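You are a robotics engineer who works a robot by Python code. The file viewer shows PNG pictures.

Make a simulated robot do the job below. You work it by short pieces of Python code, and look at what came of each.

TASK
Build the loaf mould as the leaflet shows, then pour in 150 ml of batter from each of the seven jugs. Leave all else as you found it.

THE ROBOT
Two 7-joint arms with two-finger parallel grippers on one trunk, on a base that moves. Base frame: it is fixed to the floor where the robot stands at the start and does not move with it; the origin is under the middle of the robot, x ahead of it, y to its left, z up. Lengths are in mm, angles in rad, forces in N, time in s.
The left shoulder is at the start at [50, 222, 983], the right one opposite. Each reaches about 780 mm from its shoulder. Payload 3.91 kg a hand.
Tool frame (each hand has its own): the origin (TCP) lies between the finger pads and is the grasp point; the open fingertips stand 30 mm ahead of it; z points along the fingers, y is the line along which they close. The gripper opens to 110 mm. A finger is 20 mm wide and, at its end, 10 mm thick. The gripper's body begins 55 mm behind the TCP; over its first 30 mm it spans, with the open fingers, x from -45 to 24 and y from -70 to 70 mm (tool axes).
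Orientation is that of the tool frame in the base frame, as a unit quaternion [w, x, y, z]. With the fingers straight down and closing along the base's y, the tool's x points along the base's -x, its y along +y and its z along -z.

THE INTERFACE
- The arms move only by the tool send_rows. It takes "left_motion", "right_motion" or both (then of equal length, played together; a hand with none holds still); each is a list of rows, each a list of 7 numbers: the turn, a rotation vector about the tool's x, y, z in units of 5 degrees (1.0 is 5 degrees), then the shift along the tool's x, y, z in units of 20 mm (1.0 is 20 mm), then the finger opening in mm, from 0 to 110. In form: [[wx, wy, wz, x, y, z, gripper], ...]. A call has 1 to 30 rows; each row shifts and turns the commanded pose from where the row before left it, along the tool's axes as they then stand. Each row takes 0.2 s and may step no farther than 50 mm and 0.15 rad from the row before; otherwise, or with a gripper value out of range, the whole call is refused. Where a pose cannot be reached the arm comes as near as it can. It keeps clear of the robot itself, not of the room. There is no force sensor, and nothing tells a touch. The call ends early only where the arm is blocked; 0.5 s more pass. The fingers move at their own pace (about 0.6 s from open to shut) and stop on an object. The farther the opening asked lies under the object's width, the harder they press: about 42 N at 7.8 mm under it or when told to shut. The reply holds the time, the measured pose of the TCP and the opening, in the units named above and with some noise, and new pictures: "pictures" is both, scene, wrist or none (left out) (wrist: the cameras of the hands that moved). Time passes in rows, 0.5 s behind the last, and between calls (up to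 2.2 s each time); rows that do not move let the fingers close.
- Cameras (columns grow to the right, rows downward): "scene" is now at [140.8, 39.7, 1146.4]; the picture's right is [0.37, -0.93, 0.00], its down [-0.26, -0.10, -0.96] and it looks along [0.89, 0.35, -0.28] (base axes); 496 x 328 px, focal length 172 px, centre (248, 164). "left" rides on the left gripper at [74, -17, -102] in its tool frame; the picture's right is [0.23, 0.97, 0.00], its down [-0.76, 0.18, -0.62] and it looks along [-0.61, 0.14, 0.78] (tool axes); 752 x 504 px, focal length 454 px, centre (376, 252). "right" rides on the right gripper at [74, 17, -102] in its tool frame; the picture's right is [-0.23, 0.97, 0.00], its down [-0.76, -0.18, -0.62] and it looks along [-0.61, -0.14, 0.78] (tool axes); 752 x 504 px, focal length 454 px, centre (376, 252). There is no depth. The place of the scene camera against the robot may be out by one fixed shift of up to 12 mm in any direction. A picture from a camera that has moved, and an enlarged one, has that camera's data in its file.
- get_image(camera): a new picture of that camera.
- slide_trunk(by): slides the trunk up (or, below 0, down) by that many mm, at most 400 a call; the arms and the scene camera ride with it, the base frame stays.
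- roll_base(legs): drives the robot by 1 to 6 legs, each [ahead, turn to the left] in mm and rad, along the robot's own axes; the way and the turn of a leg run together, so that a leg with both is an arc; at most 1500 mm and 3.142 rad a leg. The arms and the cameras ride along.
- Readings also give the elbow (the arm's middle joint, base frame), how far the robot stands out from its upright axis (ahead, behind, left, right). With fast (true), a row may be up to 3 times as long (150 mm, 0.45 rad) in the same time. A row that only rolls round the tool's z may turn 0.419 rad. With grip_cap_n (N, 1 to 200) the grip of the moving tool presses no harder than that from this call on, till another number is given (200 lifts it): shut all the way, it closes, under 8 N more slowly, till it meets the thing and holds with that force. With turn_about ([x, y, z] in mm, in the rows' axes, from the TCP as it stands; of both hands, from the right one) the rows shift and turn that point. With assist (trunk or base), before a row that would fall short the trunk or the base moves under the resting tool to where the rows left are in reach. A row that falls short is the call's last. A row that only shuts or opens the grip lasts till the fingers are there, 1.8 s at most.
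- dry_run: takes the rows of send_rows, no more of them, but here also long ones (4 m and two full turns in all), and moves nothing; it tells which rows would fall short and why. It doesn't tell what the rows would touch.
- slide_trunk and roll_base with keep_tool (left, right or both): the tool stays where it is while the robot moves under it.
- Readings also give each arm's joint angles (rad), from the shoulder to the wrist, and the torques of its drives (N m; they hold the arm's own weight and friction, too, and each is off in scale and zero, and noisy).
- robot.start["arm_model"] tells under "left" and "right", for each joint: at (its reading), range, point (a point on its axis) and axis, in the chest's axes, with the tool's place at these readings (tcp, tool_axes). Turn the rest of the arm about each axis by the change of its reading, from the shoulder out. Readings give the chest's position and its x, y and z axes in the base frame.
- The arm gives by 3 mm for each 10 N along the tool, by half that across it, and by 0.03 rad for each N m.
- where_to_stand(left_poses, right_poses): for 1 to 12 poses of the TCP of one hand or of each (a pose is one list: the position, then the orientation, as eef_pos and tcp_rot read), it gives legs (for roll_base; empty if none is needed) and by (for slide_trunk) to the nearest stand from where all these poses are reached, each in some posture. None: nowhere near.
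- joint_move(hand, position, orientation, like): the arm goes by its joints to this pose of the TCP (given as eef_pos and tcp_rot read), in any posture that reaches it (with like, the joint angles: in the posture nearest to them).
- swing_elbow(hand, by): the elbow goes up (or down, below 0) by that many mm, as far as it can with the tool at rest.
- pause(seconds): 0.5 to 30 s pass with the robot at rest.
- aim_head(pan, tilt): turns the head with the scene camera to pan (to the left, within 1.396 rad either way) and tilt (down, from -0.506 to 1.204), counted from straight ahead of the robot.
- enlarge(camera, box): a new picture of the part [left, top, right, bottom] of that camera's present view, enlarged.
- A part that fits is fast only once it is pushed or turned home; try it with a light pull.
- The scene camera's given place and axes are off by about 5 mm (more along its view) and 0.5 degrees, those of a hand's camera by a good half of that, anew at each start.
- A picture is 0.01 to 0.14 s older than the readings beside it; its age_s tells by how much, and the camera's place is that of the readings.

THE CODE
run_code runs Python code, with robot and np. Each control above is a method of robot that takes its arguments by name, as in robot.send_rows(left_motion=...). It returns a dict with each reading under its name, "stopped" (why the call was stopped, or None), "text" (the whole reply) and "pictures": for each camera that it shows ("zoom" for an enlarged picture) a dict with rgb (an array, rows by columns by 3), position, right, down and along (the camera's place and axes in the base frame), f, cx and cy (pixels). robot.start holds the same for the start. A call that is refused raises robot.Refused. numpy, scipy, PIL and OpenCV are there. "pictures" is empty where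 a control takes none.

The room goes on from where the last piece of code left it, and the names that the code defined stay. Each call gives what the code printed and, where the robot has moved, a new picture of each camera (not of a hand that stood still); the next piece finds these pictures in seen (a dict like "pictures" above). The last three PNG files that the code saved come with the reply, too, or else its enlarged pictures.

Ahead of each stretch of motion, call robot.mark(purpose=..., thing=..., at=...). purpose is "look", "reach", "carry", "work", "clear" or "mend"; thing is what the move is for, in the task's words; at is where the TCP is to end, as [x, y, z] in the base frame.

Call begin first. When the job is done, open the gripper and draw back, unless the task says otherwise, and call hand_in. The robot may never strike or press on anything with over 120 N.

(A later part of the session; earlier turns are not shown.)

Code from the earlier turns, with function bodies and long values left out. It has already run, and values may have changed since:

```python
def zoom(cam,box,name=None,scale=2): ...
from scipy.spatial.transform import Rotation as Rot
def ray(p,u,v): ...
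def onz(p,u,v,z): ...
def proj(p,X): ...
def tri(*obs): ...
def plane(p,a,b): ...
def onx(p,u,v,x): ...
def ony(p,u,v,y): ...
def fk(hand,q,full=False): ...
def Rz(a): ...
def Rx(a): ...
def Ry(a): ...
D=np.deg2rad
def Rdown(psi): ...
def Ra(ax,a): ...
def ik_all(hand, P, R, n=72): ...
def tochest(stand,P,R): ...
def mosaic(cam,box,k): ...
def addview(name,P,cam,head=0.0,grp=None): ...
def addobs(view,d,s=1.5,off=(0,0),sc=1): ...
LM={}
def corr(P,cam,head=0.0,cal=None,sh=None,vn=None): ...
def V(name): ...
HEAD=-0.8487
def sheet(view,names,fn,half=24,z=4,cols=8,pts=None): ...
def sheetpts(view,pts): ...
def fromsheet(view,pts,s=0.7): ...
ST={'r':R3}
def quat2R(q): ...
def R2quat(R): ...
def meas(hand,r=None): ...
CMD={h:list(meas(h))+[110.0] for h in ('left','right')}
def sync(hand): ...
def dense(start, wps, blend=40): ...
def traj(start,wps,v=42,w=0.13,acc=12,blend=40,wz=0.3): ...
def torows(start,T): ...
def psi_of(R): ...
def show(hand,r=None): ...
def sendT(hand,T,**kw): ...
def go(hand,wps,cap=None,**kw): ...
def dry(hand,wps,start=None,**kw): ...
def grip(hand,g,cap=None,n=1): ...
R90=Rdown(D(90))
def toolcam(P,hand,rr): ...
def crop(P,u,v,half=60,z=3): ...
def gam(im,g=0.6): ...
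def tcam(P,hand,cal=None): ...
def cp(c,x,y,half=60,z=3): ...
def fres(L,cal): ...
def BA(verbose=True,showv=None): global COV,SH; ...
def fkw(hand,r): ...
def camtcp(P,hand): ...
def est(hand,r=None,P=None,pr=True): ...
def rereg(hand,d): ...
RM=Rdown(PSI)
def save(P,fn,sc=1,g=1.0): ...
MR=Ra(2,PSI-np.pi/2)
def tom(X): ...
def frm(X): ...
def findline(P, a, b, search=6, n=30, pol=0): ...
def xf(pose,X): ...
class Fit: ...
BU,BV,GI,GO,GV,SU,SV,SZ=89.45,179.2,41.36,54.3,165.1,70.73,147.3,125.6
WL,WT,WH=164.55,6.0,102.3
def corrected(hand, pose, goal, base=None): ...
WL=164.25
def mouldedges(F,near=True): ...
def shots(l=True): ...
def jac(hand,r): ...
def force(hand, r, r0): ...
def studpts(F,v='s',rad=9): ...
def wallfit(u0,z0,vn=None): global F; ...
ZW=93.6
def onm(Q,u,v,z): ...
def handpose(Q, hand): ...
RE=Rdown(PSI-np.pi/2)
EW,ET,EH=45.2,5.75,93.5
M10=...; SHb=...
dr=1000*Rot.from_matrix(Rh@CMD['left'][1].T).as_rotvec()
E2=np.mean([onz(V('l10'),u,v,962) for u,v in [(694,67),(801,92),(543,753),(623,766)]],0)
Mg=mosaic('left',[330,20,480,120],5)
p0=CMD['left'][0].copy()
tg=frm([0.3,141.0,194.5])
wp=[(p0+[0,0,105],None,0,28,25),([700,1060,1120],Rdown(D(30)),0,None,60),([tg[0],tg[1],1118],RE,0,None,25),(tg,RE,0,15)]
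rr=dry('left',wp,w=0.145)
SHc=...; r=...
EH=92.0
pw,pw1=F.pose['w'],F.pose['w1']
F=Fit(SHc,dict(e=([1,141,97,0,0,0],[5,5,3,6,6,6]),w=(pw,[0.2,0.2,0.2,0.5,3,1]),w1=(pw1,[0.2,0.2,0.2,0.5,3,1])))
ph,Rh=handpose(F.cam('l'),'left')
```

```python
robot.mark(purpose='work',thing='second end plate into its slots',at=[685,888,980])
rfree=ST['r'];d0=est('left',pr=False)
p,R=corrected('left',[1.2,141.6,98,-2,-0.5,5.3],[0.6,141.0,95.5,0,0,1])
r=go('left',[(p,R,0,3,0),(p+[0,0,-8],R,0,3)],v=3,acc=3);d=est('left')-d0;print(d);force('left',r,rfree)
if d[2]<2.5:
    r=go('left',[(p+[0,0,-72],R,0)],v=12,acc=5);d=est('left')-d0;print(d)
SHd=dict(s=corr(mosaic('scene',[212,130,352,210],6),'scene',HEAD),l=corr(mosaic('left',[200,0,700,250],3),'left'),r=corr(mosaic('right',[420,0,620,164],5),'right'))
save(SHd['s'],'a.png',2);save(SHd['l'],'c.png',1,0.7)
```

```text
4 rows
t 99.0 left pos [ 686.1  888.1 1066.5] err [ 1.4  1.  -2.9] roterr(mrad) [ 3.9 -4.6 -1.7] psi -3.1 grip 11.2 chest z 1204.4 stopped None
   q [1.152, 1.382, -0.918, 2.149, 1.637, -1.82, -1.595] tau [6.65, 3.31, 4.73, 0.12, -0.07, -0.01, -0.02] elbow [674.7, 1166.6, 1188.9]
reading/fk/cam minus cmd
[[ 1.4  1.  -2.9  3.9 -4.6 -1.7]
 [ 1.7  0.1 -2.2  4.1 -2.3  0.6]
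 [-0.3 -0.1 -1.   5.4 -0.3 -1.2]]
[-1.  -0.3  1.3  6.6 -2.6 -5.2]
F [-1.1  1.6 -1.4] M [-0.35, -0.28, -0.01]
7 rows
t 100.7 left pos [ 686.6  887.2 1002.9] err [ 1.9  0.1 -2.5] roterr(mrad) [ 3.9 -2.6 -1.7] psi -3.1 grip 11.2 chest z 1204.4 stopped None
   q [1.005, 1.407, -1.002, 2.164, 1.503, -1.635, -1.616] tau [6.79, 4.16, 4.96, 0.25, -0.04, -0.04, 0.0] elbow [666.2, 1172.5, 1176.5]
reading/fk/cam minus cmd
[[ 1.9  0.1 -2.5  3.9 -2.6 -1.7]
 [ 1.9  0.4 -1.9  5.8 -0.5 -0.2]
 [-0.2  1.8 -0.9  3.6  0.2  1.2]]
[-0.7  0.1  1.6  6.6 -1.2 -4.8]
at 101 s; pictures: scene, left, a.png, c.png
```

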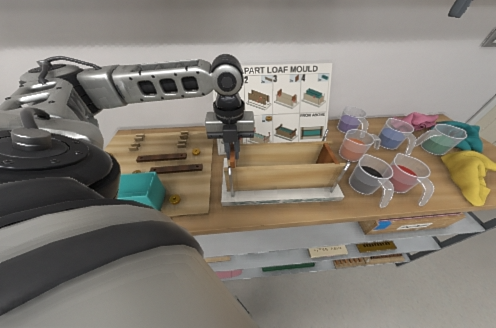

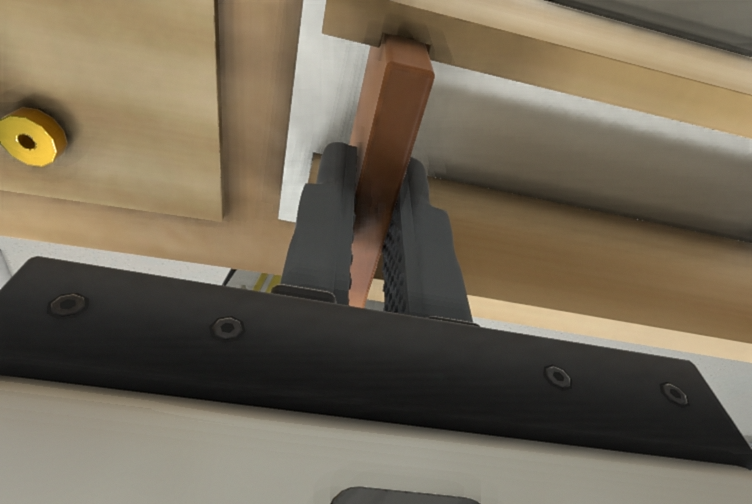

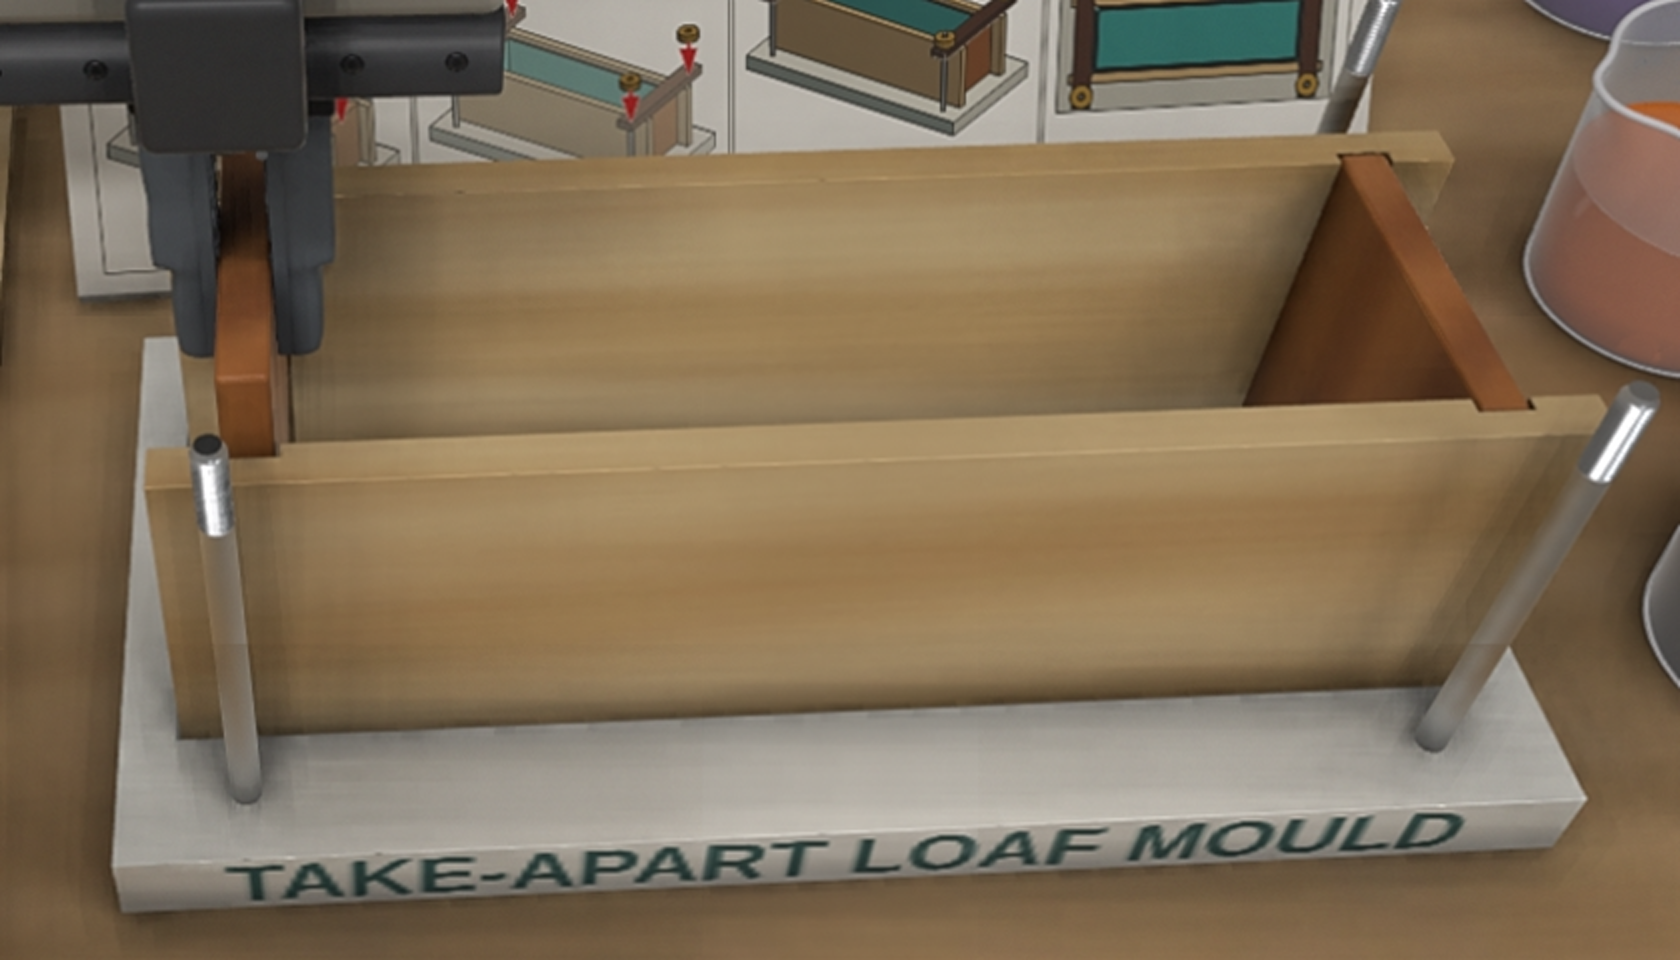

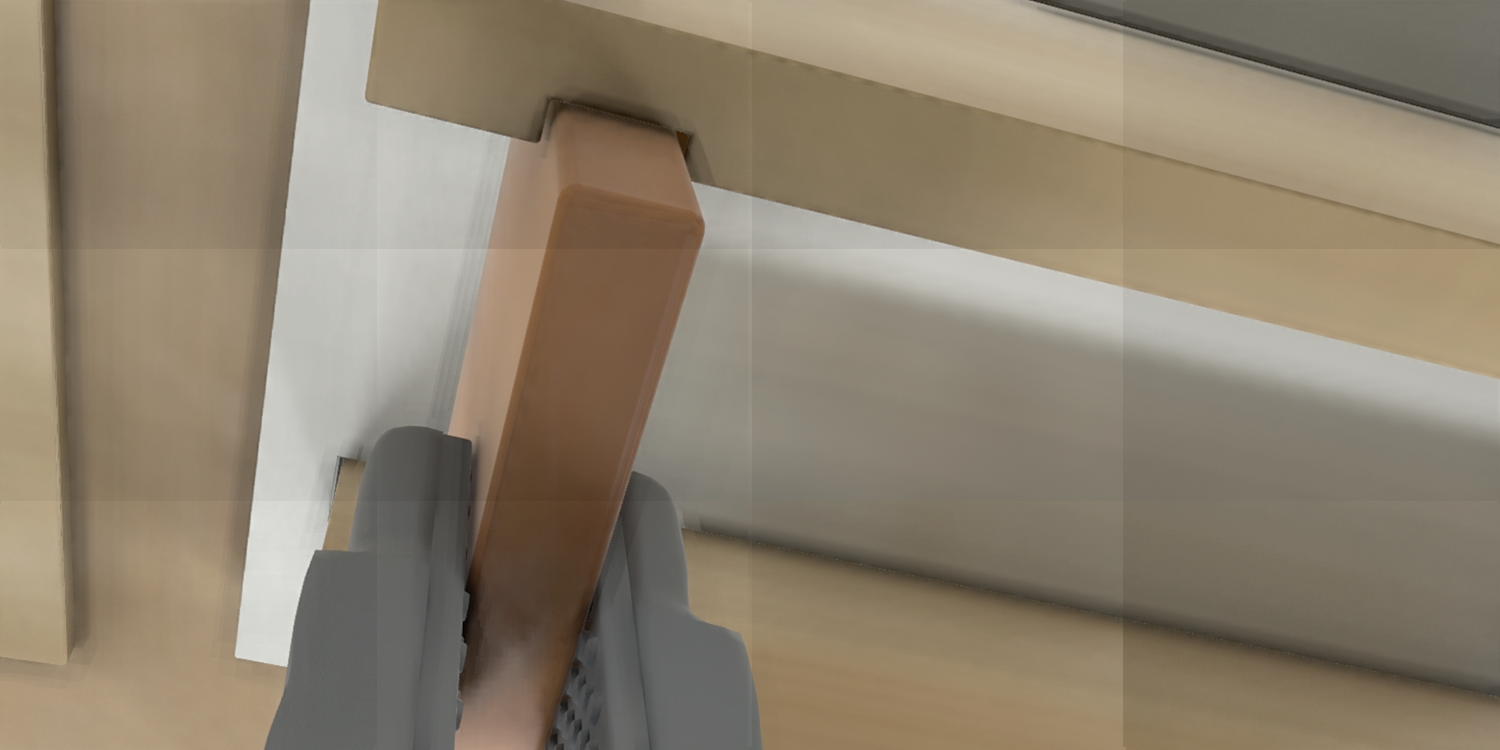

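```python
pc=CMD['left'][0].copy()
r=go('left',[(pc+[0,0,-18],None,0,8,0),(pc+[0,0,-27],None,0,4)],v=8,acc=5);d=est('left')-d0;print(d);force('left',r,rfree)
SHd=dict(s=corr(mosaic('scene',[212,130,352,210],6),'scene',HEAD),l=corr(mosaic('left',[200,0,700,250],3),'left'))
save(SHd['s'],'a.png',2);save(SHd['l'],'c.png',1,0.7)
```

```text
6 rows
t 102.2 left pos [685.3 886.3 978.6] err [ 0.6 -0.8  0.2] roterr(mrad) [ 5.9 -2.6 -1.7] psi -3.1 grip 11.2 chest z 1204.5 stopped None
   q [0.953, 1.4, -1.035, 2.154, 1.447, -1.571, -1.616] tau [5.75, 3.18, 3.61, 0.69, 0.13, 0.17, 0.04] elbow [666.9, 1173.6, 1174.5]
reading/fk/cam minus cmd
[[ 0.6 -0.8  0.2  5.9 -2.6 -1.7]
 [ 1.9 -0.2  0.8  6.1 -1.   2.2]
 [-0.1 -0.4  1.6  7.3 -0.7 -0.6]]
[-1.1 -1.1  4.2  8.6 -1.7 -4.5]
F [-4.   3.8 -4.2] M [-0.94, -0.62, 0.04]
at 102 s; pictures: scene, left, a.png, c.png
```

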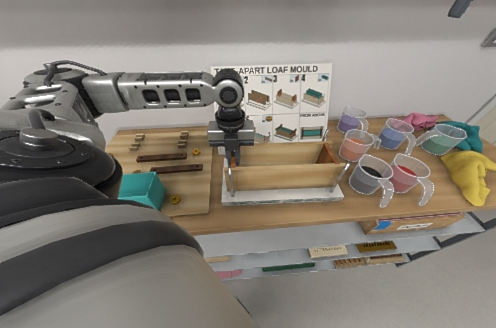

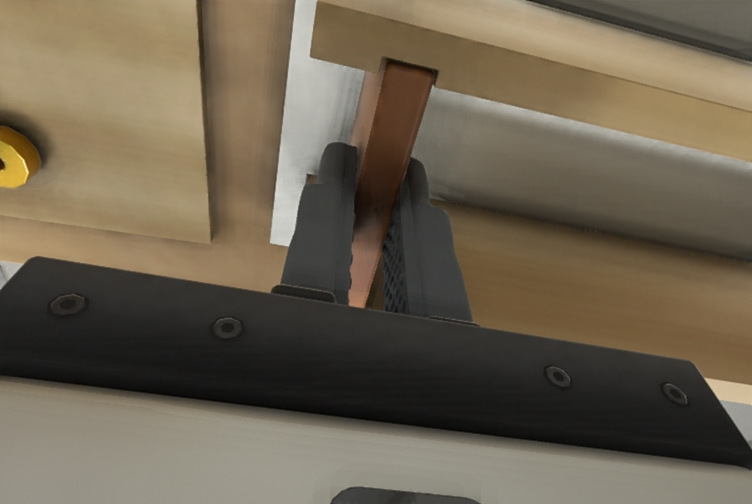

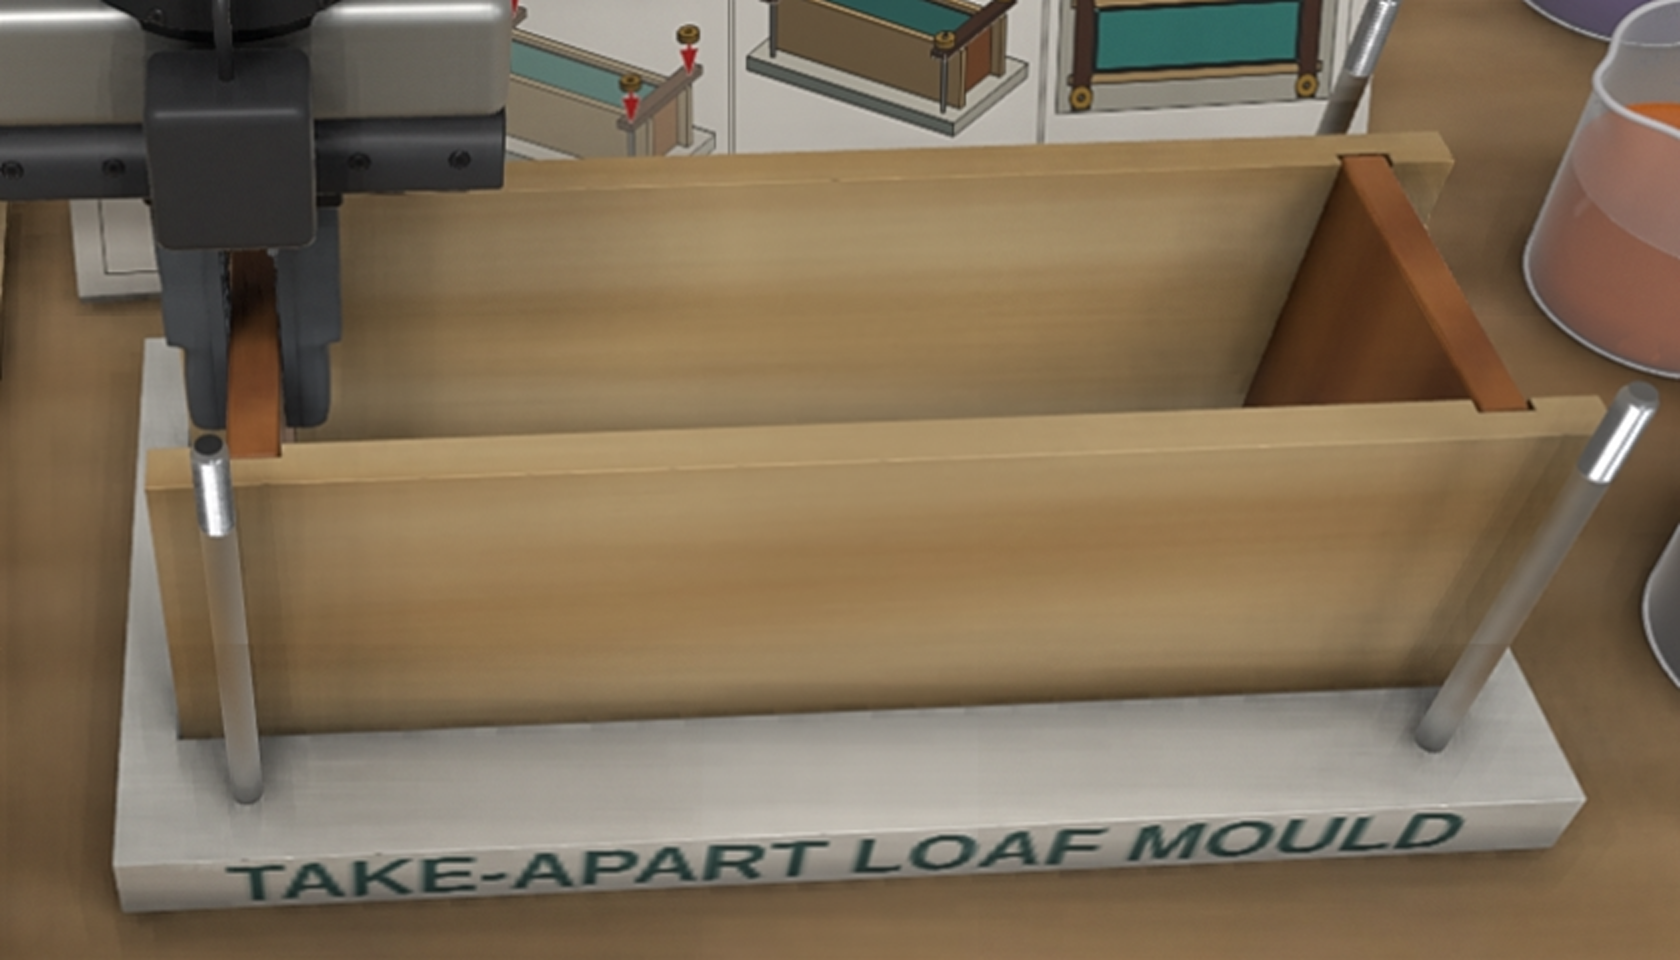

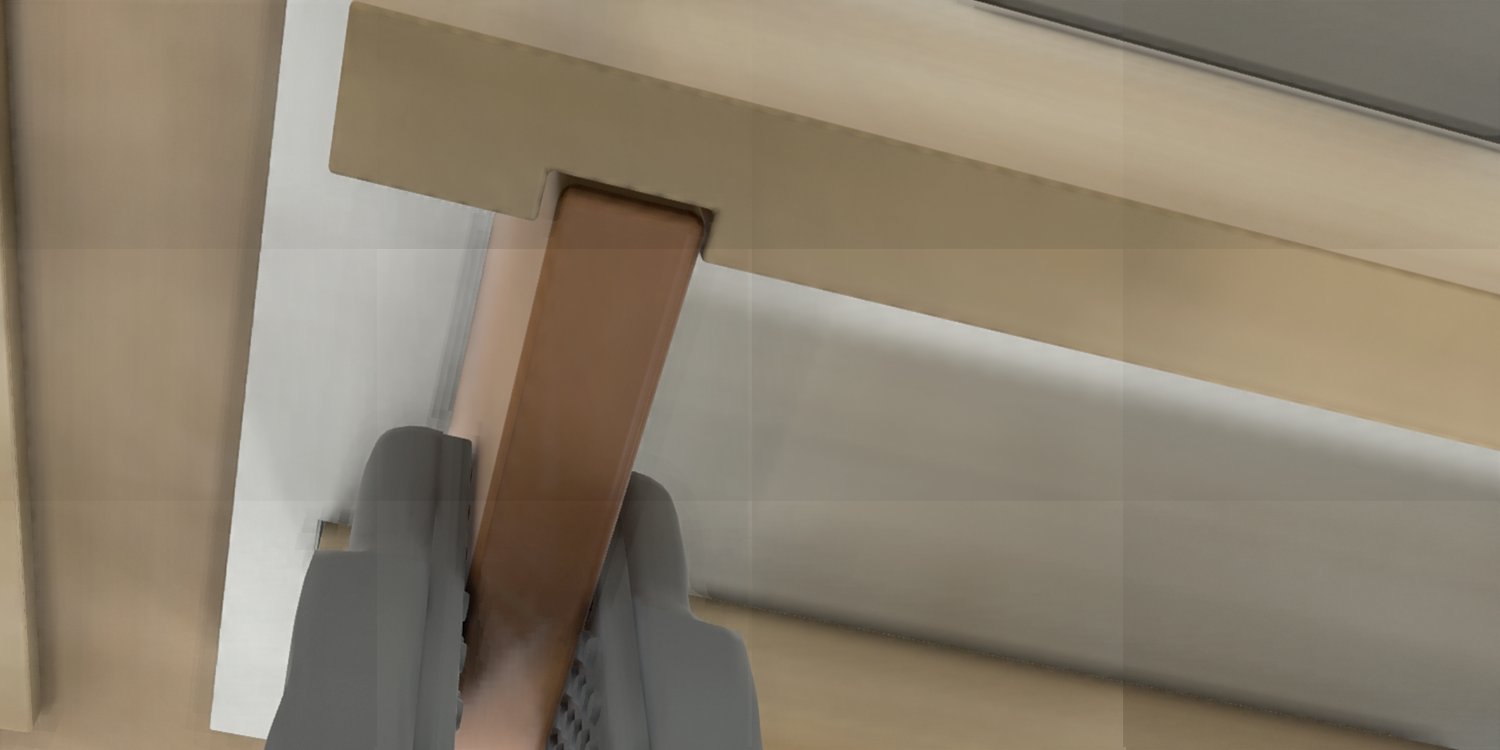

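```python
rereg('left',np.array([1.0,0.2,-2.0,3,-0.5,0]))
p0=CMD['left'][0].copy()
LI=np.mean([LM['li_'+k] for k in ('nl','fl','nr','fr')],0);print(LI)
wp=[(p0+[0,0,75],None,24,25,25),([690,1060,1062],Rdown(D(45)),30,None,50),([LI[0],LI[1],1045],R90,32,None,25),([LI[0],LI[1],1000],R90,32,20)]
rr=dry('left',wp+[([LI[0],LI[1],928],R90,32)],w=0.145)
if 'every row' in rr['text']:
    robot.mark(purpose='clear',thing='second end plate of the loaf mould',at=[float(x) for x in p0+[0,0,75]])
    r=grip('left',24)
    robot.mark(purpose='reach',thing='liner of the loaf mould',at=[628,1237,928])
    r=go('left',wp,w=0.145);est('left')
    M11=mosaic('left',[100,0,752,330],2);save(M11,'a.png')
    SHe=dict(s=corr(mosaic('scene',[212,130,352,210],6),'scene',HEAD),r=corr(mosaic('right',[420,0,620,164],5),'right'));save(SHe['s'],'b.png',2)
```

```text
[ 627.9 1237.4  956.6]
22 rows: left hand would fall short: row 15, 16, 17, 18, 19, 20, 21, 22 (row 15: joint 2, 6 at its end (1 is at the shoulder); short by 8.0 mm and 0.035 rad; another posture of the arm reaches the last pose; with assist the robot looks for a place from which the rows are in reach)
at 102 s; pictures: scene
```

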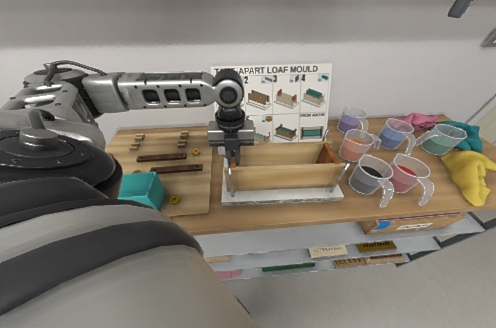

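```python
for name,wp in dict(
 low=[(p0+[0,0,70],None,24,25,20),([700,1000,1050],Rdown(D(30)),30,None,50),([680,1200,1003],R90,32,None,25),([LI[0],LI[1],1000],R90,32,20)],
 low2=[(p0+[0,0,70],None,24,25,20),([690,970,1050],Rdown(D(20)),30,None,30),([680,1060,1005],Rdown(D(50)),32,None,25),([LI[0],LI[1],1000],R90,32,20)],
 wide=[(p0+[0,0,70],None,24,25,20),([760,1000,1050],Rdown(D(30)),30,None,50),([740,1237,1010],R90,32,None,25),([LI[0],LI[1],1000],R90,32,20)]).items():
    print(name);dry('left',wp+[([LI[0],LI[1],928],R90,32)],w=0.145)
    dry('left',wp+[([LI[0],LI[1],928],R90,32,None,0),([LI[0],LI[1],965],R90,32),([720,1150,1000],R90,32),([700,1100,1070],R90,32),([680,747,1070],RM,32)],w=0.145)
stand=(209.3,918.2,HEAD,1204)
for z in (928,1000,1045):
    s=ik_all('left',*tochest(stand,[LI[0],LI[1],z],R90),n=36)
    print(z,[(round(m,2),np.round(q,1).tolist(),int(e[2])) for m,q,e in s if q[5]<0 and q[4]>0])
```

```text
low
23 rows: left hand would fall short: row 18, 19 (row 18: joint 2 at its end (1 is at the shoulder); short by 5.0 mm and 0.0 rad; another posture of the arm reaches the last pose; with assist the robot looks for a place from which the rows are in reach)
37 rows: left hand would fall short: row 15 (row 15: joint 2 at its end (1 is at the shoulder); short by 15.0 mm and 0.0 rad; another posture of the arm reaches the last pose; with assist the robot looks for a place from which the rows are in reach)
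low2
25 rows: left hand would fall short: row 19, 20, 21 (row 19: joint 2 at its end (1 is at the shoulder); short by 5.0 mm and 0.017 rad; another posture of the arm reaches the last pose; with assist the robot looks for a place from which the rows are in reach)
39 rows: left hand would fall short: row 15, 16 (row 15: joint 2 at its end (1 is at the shoulder); short by 14.0 mm and 0.052 rad; another posture of the arm reaches the last pose; with assist the robot looks for a place from which the rows are in reach)
wide
25 rows: every row is in reach
40 rows: every row is in reach
928 [(np.float64(0.2), [0.4, 2.4, -1.7, 2.1, 2.2, -0.3, -1.5], 184), (np.float64(0.17), [0.6, 2.4, -1.8, 2.1, 1.9, -0.5, -1.3], 169), (np.float64(0.16), [0.2, 2.3, -1.7, 2.1, 2.7, -0.2, -1.9], 191), (np.float64(0.14), [-1.0, 0.4, 1.3, 2.1, 1.1, -1.8, -1.4], -147), (np.float64(0.14), [0.8, 2.4, -1.8, 2.1, 1.8, -0.6, -1.2], 148), (np.float64(0.09), [1.0, 2.5, -1.9, 2.1, 1.7, -0.8, -1.2], 121), (np.float64(0.05), [-0.9, 0.3, 1.4, 2.1, 1.0, -2.0, -1.4], -183), (np.float64(0.05), [1.1, 2.5, -1.9, 2.1, 1.6, -0.9, -1.2], 89), (np.float64(0.0), [1.3, 2.6, -1.9, 2.1, 1.5, -1.1, -1.2], 53)]
1000 [(np.float64(0.03), [-1.1, 0.4, 1.5, 2.2, 1.3, -2.0, -1.3], -123)]
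1045 []
at 102 s; pictures: scene
```

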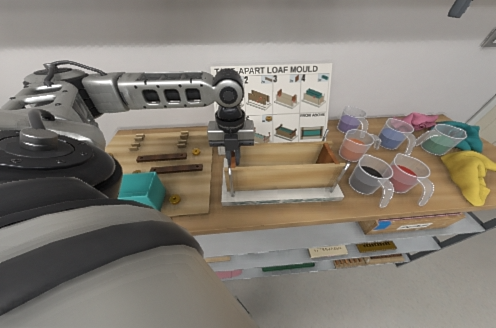

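```python
for hd,zc in ((HEAD,1240),(HEAD+0.12,1204),(HEAD+0.12,1240),(HEAD+0.25,1204)):
    stand=(209.3,918.2,hd,zc);print(round(hd,2),zc)
    for nm,P,Rr in [('li928',[LI[0],LI[1],928],R90),('li995',[LI[0],LI[1],995],R90),('stfr',[741,598,1035],RE),('stfr2',[741,598,1070],RE),('nutB',[623,1065,905],R90),('nutA',[833,1342,905],R90),('stnl',[615,897,1035],RE),('stnl2',[615,897,1070],RE)]:
        s=[x for x in ik_all('left',*tochest(stand,P,Rr),n=48) if x[1][5]<0 and x[1][4]>0 and x[1][2]<0]
        print('   ',nm,[(round(m,2),np.round(q,1).tolist(),int(e[2])) for m,q,e in s[:1]],len(s))
```

```text
-0.85 1240
    li928 [(np.float64(0.34), [0.3, 2.2, -1.7, 2.1, 2.2, -0.2, -1.4], 158)] 10
    li995 [(np.float64(0.1), [0.3, 2.5, -1.7, 2.2, 2.4, -0.4, -1.7], 210)] 7
    stfr [(np.float64(0.62), [1.7, 0.4, -1.9, 0.9, 1.9, -1.4, -1.8], 30)] 19
    stfr2 [(np.float64(0.56), [1.8, 0.4, -1.9, 0.9, 1.9, -1.4, -1.8], 48)] 15
    nutB [(np.float64(0.16), [1.9, 2.3, -2.4, 2.4, 1.0, -1.4, -0.5], -76)] 15
    nutA [(np.float64(0.46), [1.2, 1.8, -2.1, 0.9, 2.3, -1.0, -1.9], 6)] 19
    stnl [(np.float64(0.09), [0.3, 1.2, -0.3, 2.4, 1.4, -1.9, -1.4], -93)] 7
    stnl2 [(np.float64(0.09), [0.7, 1.4, -0.5, 2.4, 1.6, -1.8, -1.4], -45)] 6
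-0.73 1204
    li928 [(np.float64(0.27), [0.5, 2.3, -1.6, 2.2, 1.8, -0.5, -1.1], 159)] 13
    li995 [(np.float64(0.1), [1.2, 2.5, -1.6, 2.2, 1.7, -1.2, -1.1], 73)] 15
    stfr [(np.float64(0.49), [1.7, 0.1, -1.9, 0.6, 2.0, -1.5, -2.0], 36)] 19
    stfr2 [(np.float64(0.46), [1.8, 0.1, -2.1, 0.6, 2.1, -1.5, -2.0], 60)] 20
    nutB [(np.float64(0.13), [2.1, 2.1, -2.4, 2.4, 1.1, -1.5, -0.4], -70)] 18
    nutA [(np.float64(0.79), [1.2, 1.7, -1.8, 1.0, 2.0, -1.1, -1.7], 6)] 17
    stnl [(np.float64(0.19), [1.4, 1.2, -1.3, 2.3, 1.6, -1.7, -1.4], -16)] 7
    stnl2 [(np.float64(0.21), [1.5, 1.2, -1.3, 2.3, 1.7, -1.8, -1.4], 0)] 7
-0.73 1240
    li928 [(np.float64(0.38), [0.4, 2.2, -1.6, 2.1, 1.7, -0.4, -1.0], 139)] 14
    li995 [(np.float64(0.17), [0.7, 2.4, -1.6, 2.2, 1.8, -0.8, -1.1], 151)] 15
    stfr [(np.float64(0.51), [1.6, 0.1, -1.8, 0.6, 1.8, -1.5, -2.0], 9)] 19
    stfr2 [(np.float64(0.49), [1.7, 0.1, -1.9, 0.6, 1.9, -1.5, -2.0], 36)] 19
    nutB [(np.float64(0.19), [1.7, 1.9, -2.3, 2.3, 1.1, -1.2, -0.3], -19)] 11
    nutA [(np.float64(0.71), [1.1, 1.6, -1.8, 0.9, 2.2, -1.0, -1.8], -3)] 13
    stnl [(np.float64(0.19), [0.9, 1.2, -0.9, 2.3, 1.4, -1.8, -1.4], -67)] 8
    stnl2 [(np.float64(0.19), [1.4, 1.2, -1.3, 2.3, 1.6, -1.7, -1.4], -17)] 7
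-0.6 1204
    li928 [(np.float64(0.36), [1.5, 2.2, -1.8, 2.2, 1.4, -1.2, -1.0], 13)] 17
    li995 [(np.float64(0.31), [1.6, 2.2, -1.7, 2.2, 1.5, -1.6, -1.0], -14)] 14
    stfr [] 0
    stfr2 [] 0
    nutB [(np.float64(0.19), [1.2, 1.6, -1.7, 2.3, 1.3, -1.2, -0.2], -2)] 9
    nutA [(np.float64(0.75), [0.1, 1.5, -0.4, 0.9, 1.7, -1.3, -1.6], -23)] 8
    stnl [(np.float64(0.3), [1.6, 1.0, -1.5, 2.2, 1.6, -1.6, -1.4], 9)] 9
    stnl2 [(np.float64(0.32), [1.7, 1.0, -1.5, 2.2, 1.7, -1.7, -1.4], 28)] 8
at 102 s; pictures: none, as the robot has not moved
```

```python
def resync(hand):
    sync(hand);d=est(hand,pr=False);rereg(hand,d)
robot.mark(purpose='clear',thing='second end plate of the loaf mould',at=[float(x) for x in p0+[0,0,45]])
r=grip('left',24)
r=go('left',[(p0+[0,0,45],None,28)],v=25)
robot.mark(purpose='reach',thing='liner of the loaf mould',at=[628,1237,928])
r=robot.slide_trunk(by=30);r=robot.roll_base(legs=[[0,0.12]]);ST['r']=r;print(r['text'])
resync('left');resync('right');HEAD=np.arctan2(r['chest axes'][0][1],r['chest axes'][0][0]);print(HEAD,CMD['left'][0])
wp=[([690,1080,1040],Rdown(D(50)),30,None,50),([LI[0]+15,LI[1]-20,1003],R90,32,None,25),([LI[0],LI[1],995],R90,32,20)]
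rr=dry('left',wp+[([LI[0],LI[1],928],R90,32)],w=0.145)
```

```text
t 102.8 left pos [684.2 886.7 976. ] err [-1.5 -0.6 -0.4] roterr(mrad) [3.  1.9 0.3] psi -3.0 grip 24.1 chest z 1204.3 stopped None
   q [0.948, 1.398, -1.04, 2.154, 1.442, -1.564, -1.616] tau [6.38, 4.49, 4.75, 1.15, -0.09, -0.01, 0.07] elbow [667.0, 1171.9, 1170.9]
4 rows
t 104.2 left pos [ 685.3  886.2 1021.4] err [-0.4 -1.1  0. ] roterr(mrad) [ 1.  -0.1  2.3] psi -2.9 grip 28.4 chest z 1202.0 stopped None
   q [1.126, 1.408, -1.061, 2.166, 1.552, -1.676, -1.606] tau [6.26, 2.76, 4.57, 0.18, -0.07, -0.02, 0.04] elbow [670.4, 1173.2, 1184.1]
time: 106.3
left_eef_pos: [686.1, 942.1, 1051.7]
left_tcp_rot: [-0.004, 0.999, 0.033, -0.001]
left_gripper_width: 28.4
left_joint angles: [1.138, 1.41, -1.073, 2.166, 1.552, -1.672, -1.606]
left_joint torques: [7.28, 2.68, 4.91, 0.43, -0.01, -0.18, 0.05]
left_elbow: [637.4, 1222.6, 1214.8]
right_eef_pos: [516.8, 655.3, 1354.5]
right_tcp_rot: [0.0, 0.357, 0.934, 0.001]
right_gripper_width: 110.2
right_joint angles: [2.203, 0.063, -1.408, 1.066, -1.068, 2.014, -1.967]
right_joint torques: [10.49, 2.66, 3.57, -0.93, 0.08, -0.17, -0.07]
right_elbow: [277.3, 558.7, 1409.7]
trunk travel left (down, up): [-475.0, 8.0]
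robot x, y, heading: [212.0, 917.0, -0.731]
stands out: [449.0, 293.0, 578.0, 293.0]
chest position: [209.1, 918.3, 1231.7]
chest axes: [[0.7453, -0.6667, -0.0003], [0.6667, 0.7453, 0.0004], [0.0, -0.0005, 1.0]]
head pan, tilt: [0.75, 0.799]
-0.7297898309730841 [ 685.2  942.7 1051.7]
17 rows: every row is in reach
at 106 s; pictures: scene, right, left
```

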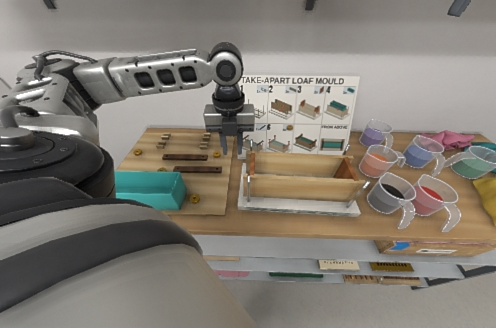

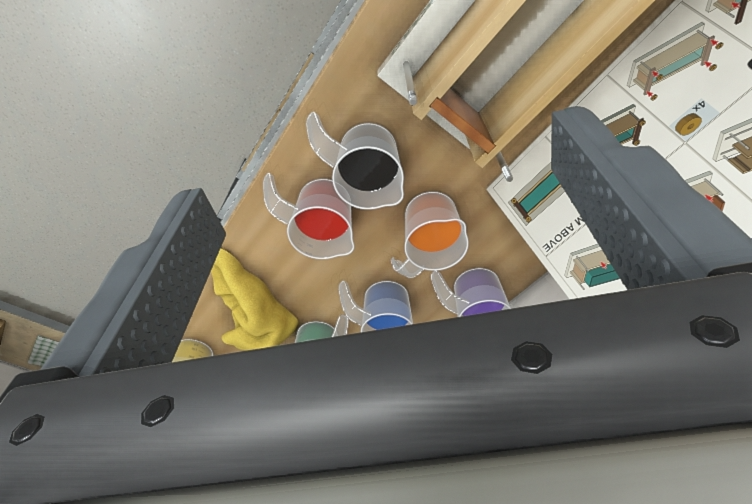

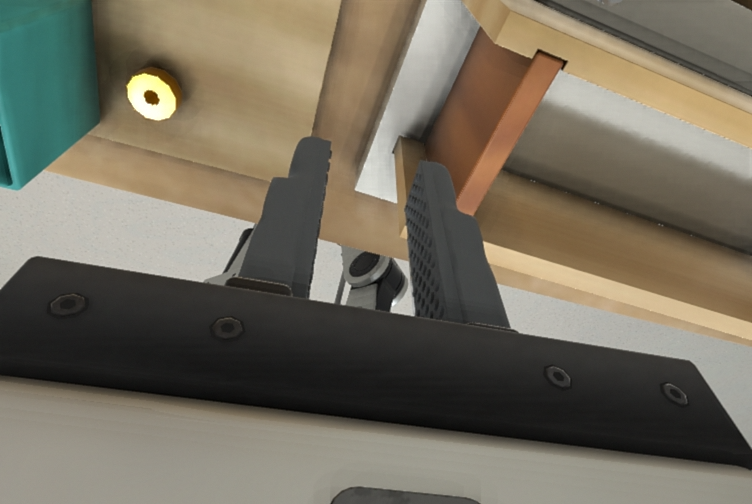

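```python
r=go('left',wp,w=0.145);est('left')
M11=mosaic('left',[100,0,700,330],2.5);save(M11,'a.png')
M11s=mosaic('scene',[100,115,496,235],6);M11r=mosaic('right',[240,0,620,335],5);save(M11s['rgb'][:,700:1700],'b.png',1.5);save(M11r,'c.png',0.8)
```

```text
14 rows
t 109.7 left pos [ 627.4 1237.3  993. ] err [-0.5 -0.1 -2. ] roterr(mrad) [-2.8  0.   1.4] psi 90.1 grip 31.1 chest z 1231.2 stopped None
   q [1.082, 2.426, -1.646, 2.199, 1.653, -1.031, -1.107] tau [-3.05, 3.44, 3.61, -0.98, -0.09, -0.01, -0.02] elbow [394.1, 1330.6, 1329.9]
reading/fk/cam minus cmd
[[-0.5 -0.1 -2.  -2.8  0.   1.4]
 [-1.6  0.5 -1.4 -4.8 -2.1 -1.1]
 [-1.6 -0.3  0.  -4.2 -1.7 -0.6]]
at 110 s; pictures: scene, left, a.png, b.png, c.png
```

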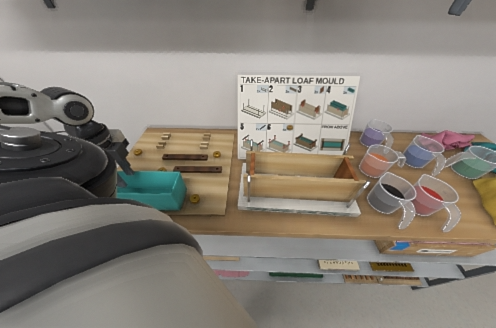

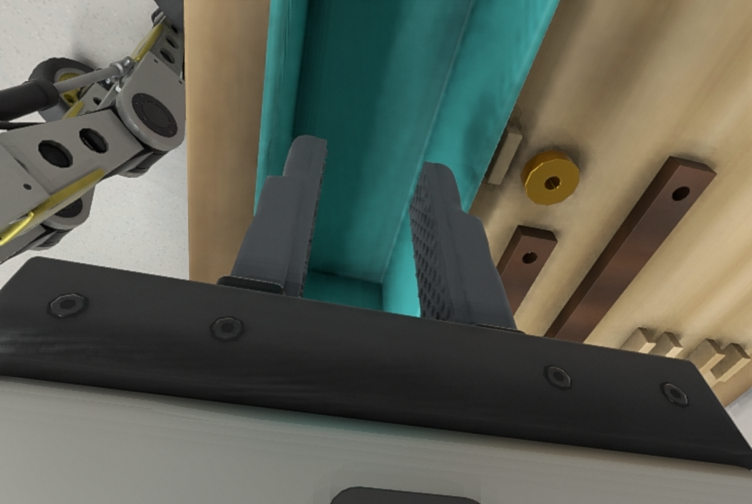

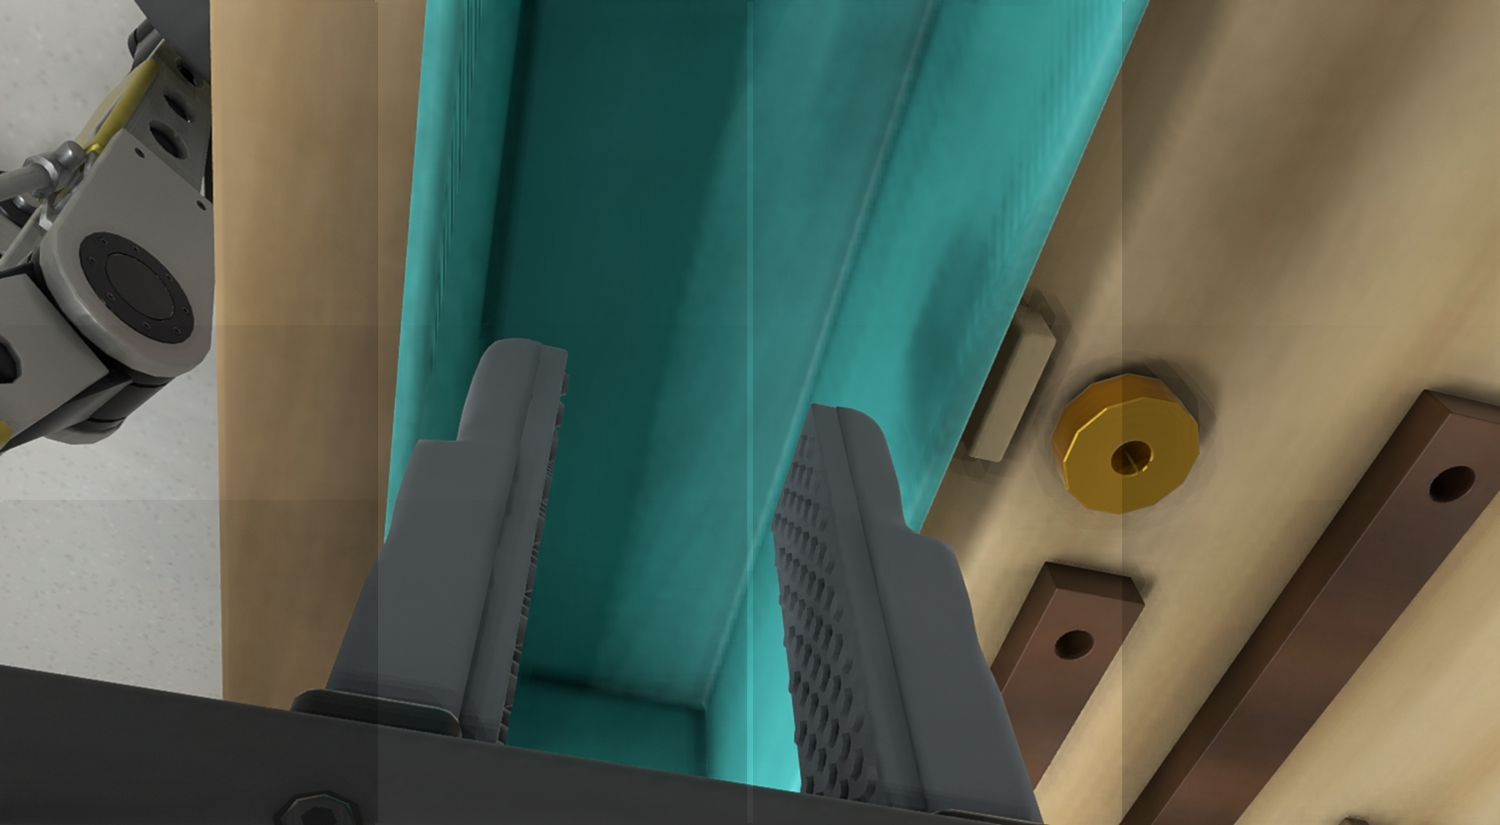

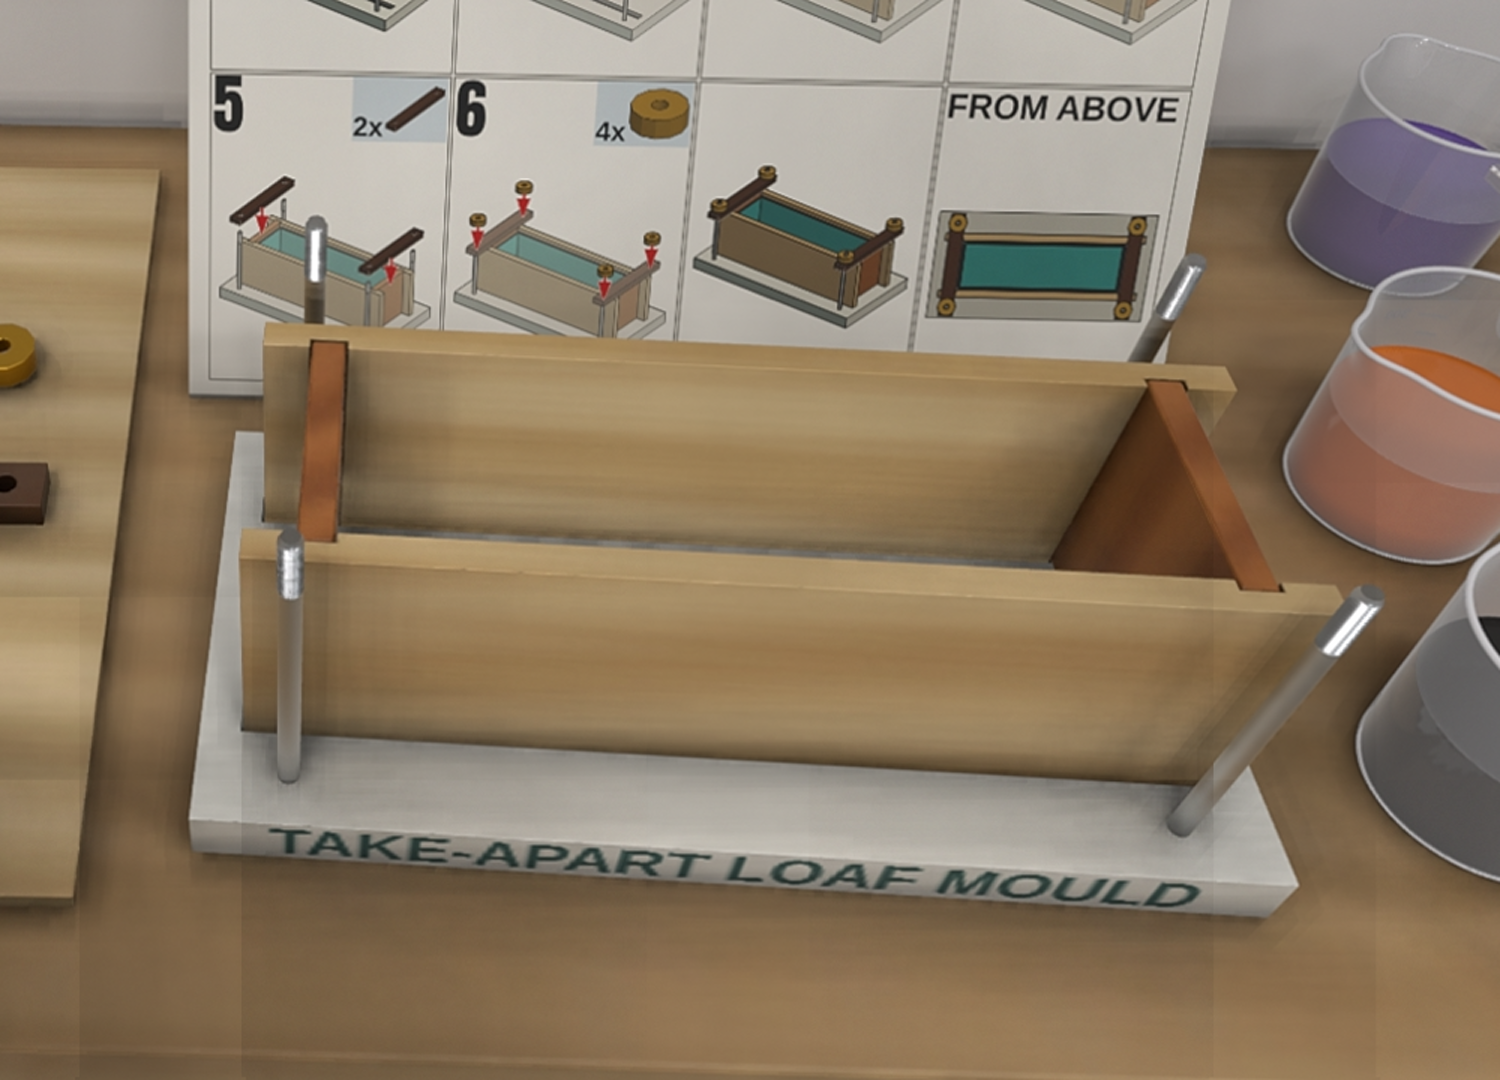

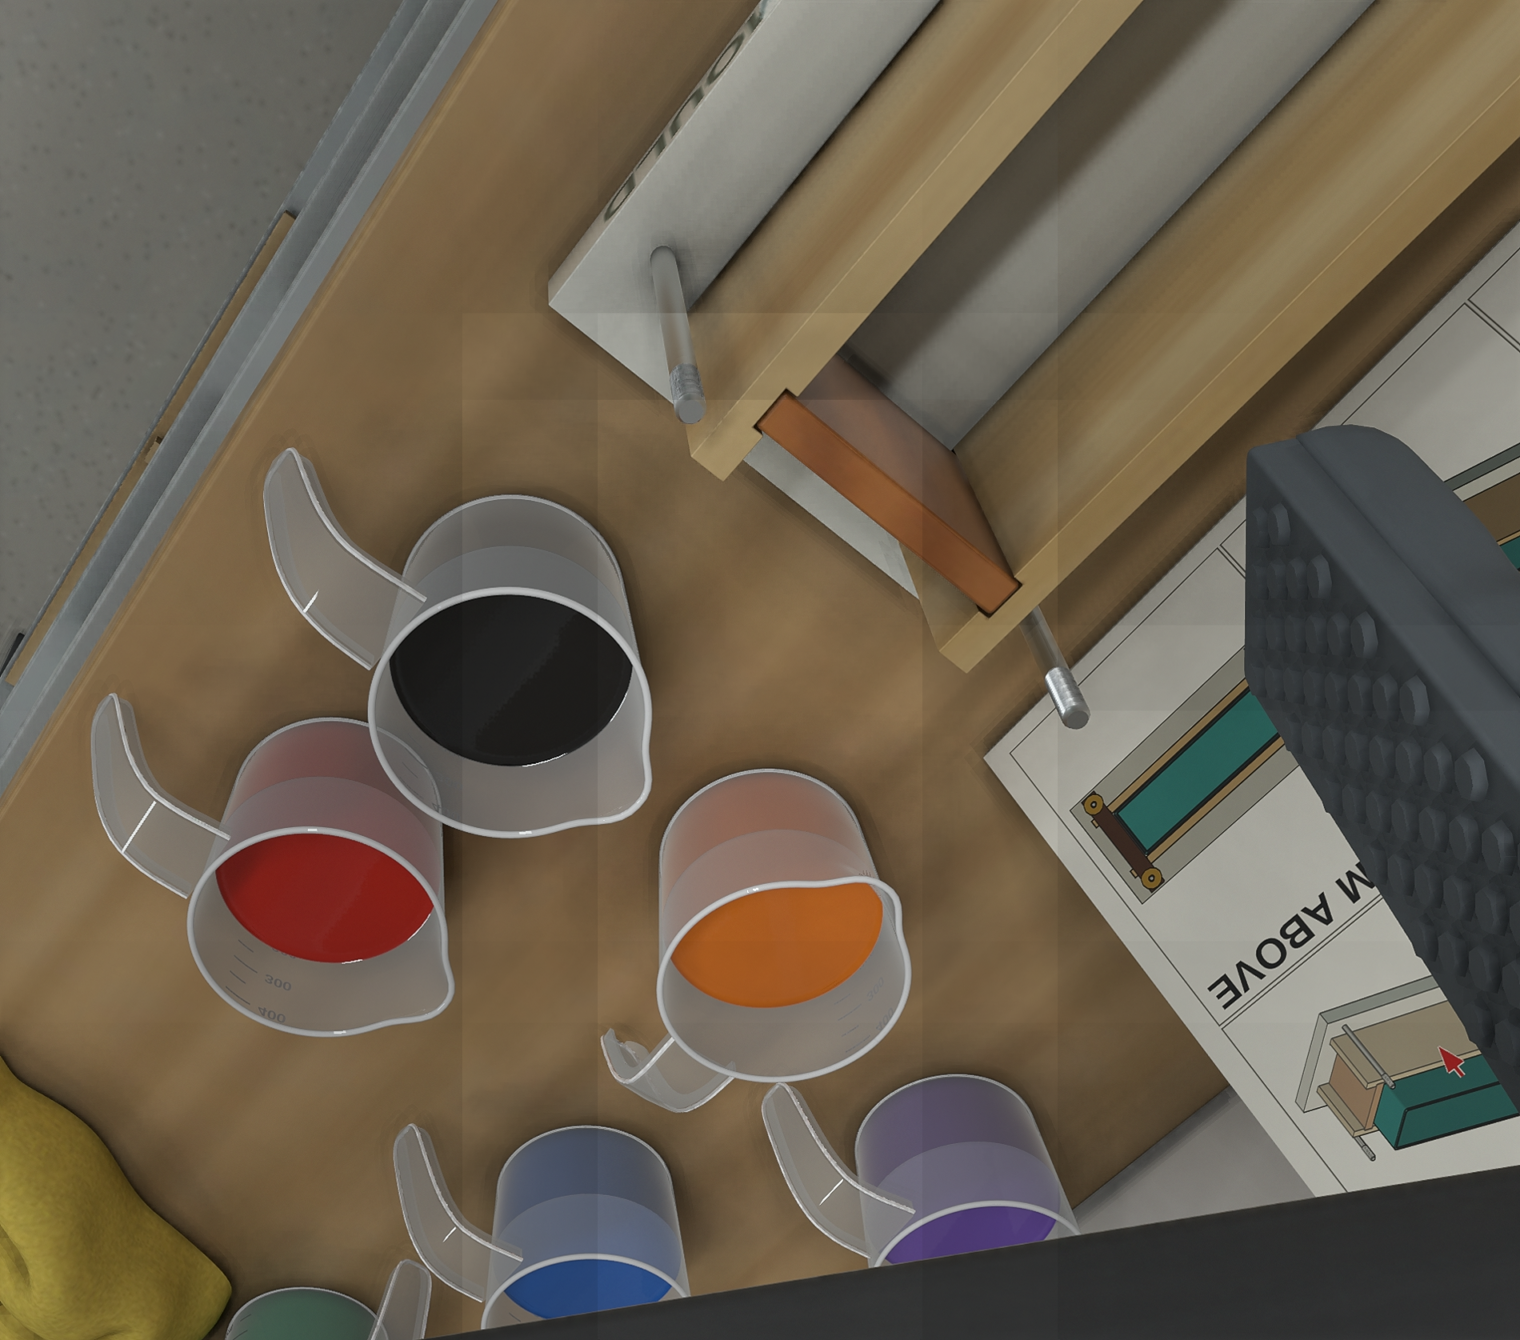

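```python
addview('l11',M11,'left');addobs('l11',dict(nutC=(1132,458),bar2_l=(1452,483),bar1_l=(1074,644)),0.8)
BA(showv=['l11'])
ph,Rh=handpose(V('l11'),'left');dr=1000*Rot.from_matrix(Rh@CMD['left'][1].T).as_rotvec();print(ph,dr)
print([onz(V('l11'),u,v,955) for u,v in [(426,0),(385,535),(1151,0),(920,525)]])
print('floor',[onz(V('l11'),u,v,872) for u,v in [(527,0),(492,320),(935,0),(815,400),(705,708),(530,678)]])
rereg('left',np.array([-1.0,0.1,-1.2,-3.5,-1,0]))
r=go('left',[([627.8,1237.4,927],R90,36)],v=25)
r=grip('left',48.5,cap=25);r=grip('left',48.5,n=1);est('left')
```

```text
cost 43.3 n 175
scene [ -0.7  -2.    2.9 -10.1   2.    0.9] +- [1.8 2.6 3.2 1.3 1.3 1.2]
left [ 0.8  3.  -3.8 -0.   5.4  3.6] +- [0.2 0.3 0.4 1.2 1.  0.5]
right [-0.5 -0.6  2.4  0.4  3.7  1.3] +- [0.9 1.  1.  1.6 1.3 1.3]
shift [-1.5  0.7  3.4]
l11 rms 0.27 [ 0.2  0.7 -0.6 -0.5  0.3  0.3] []
[ 626.6 1236.8  996. ] [-4.5 -2.2 -0.6]
[array([ 587.4, 1280.3,  955. ]), array([ 587.5, 1204.4,  955. ]), array([ 668.9, 1299.3,  955. ]), array([ 668.3, 1224.8,  955. ])]
floor [array([ 592.2, 1266.8,  872. ]), array([ 593.5, 1204.9,  872. ]), array([ 663.9, 1283.5,  872. ]), array([ 666.3, 1202.3,  872. ]), array([ 664.3, 1105.7,  872. ]), array([ 615.7, 1105.9,  872. ])]
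5 rows
t 111.2 left pos [ 628.  1239.1  925.8] err [ 0.2  1.7 -1.2] roterr(mrad) [ 4.2 -1.4 -2.8] psi 89.8 grip 36.3 chest z 1230.7 stopped None
   q [1.105, 2.274, -1.869, 2.122, 1.482, -0.857, -1.007] tau [-2.53, 4.44, 3.56, 0.53, -0.07, -0.08, 0.07] elbow [430.8, 1337.1, 1307.8]
t 111.5 left pos [ 627.8 1238.6  925.9] err [ 0.   1.2 -1.1] roterr(mrad) [ 2.8  0.  -2.8] psi 89.8 grip 44.7 chest z 1230.7 stopped None
   q [1.105, 2.274, -1.869, 2.124, 1.484, -0.857, -1.007] tau [-3.07, 4.48, 3.6, 0.31, -0.13, 0.04, 0.07] elbow [430.8, 1337.1, 1307.8]
t 111.8 left pos [ 627.7 1238.6  925.9] err [-0.1  1.2 -1.1] roterr(mrad) [ 2.8  0.  -2.8] psi 89.8 grip 44.7 chest z 1230.7 stopped None
   q [1.103, 2.274, -1.869, 2.124, 1.482, -0.857, -1.005] tau [-2.93, 4.15, 3.62, 0.02, 0.02, -0.08, 0.03] elbow [430.8, 1337.1, 1307.8]
reading/fk/cam minus cmd
[[-0.1  1.2 -1.1  2.8  0.  -2.8]
 [-0.   1.4 -1.4  4.8 -0.9 -1.2]
 [-0.3 -0.1  0.3  2.1  0.  -1.9]]
at 112 s; pictures: scene, left
```

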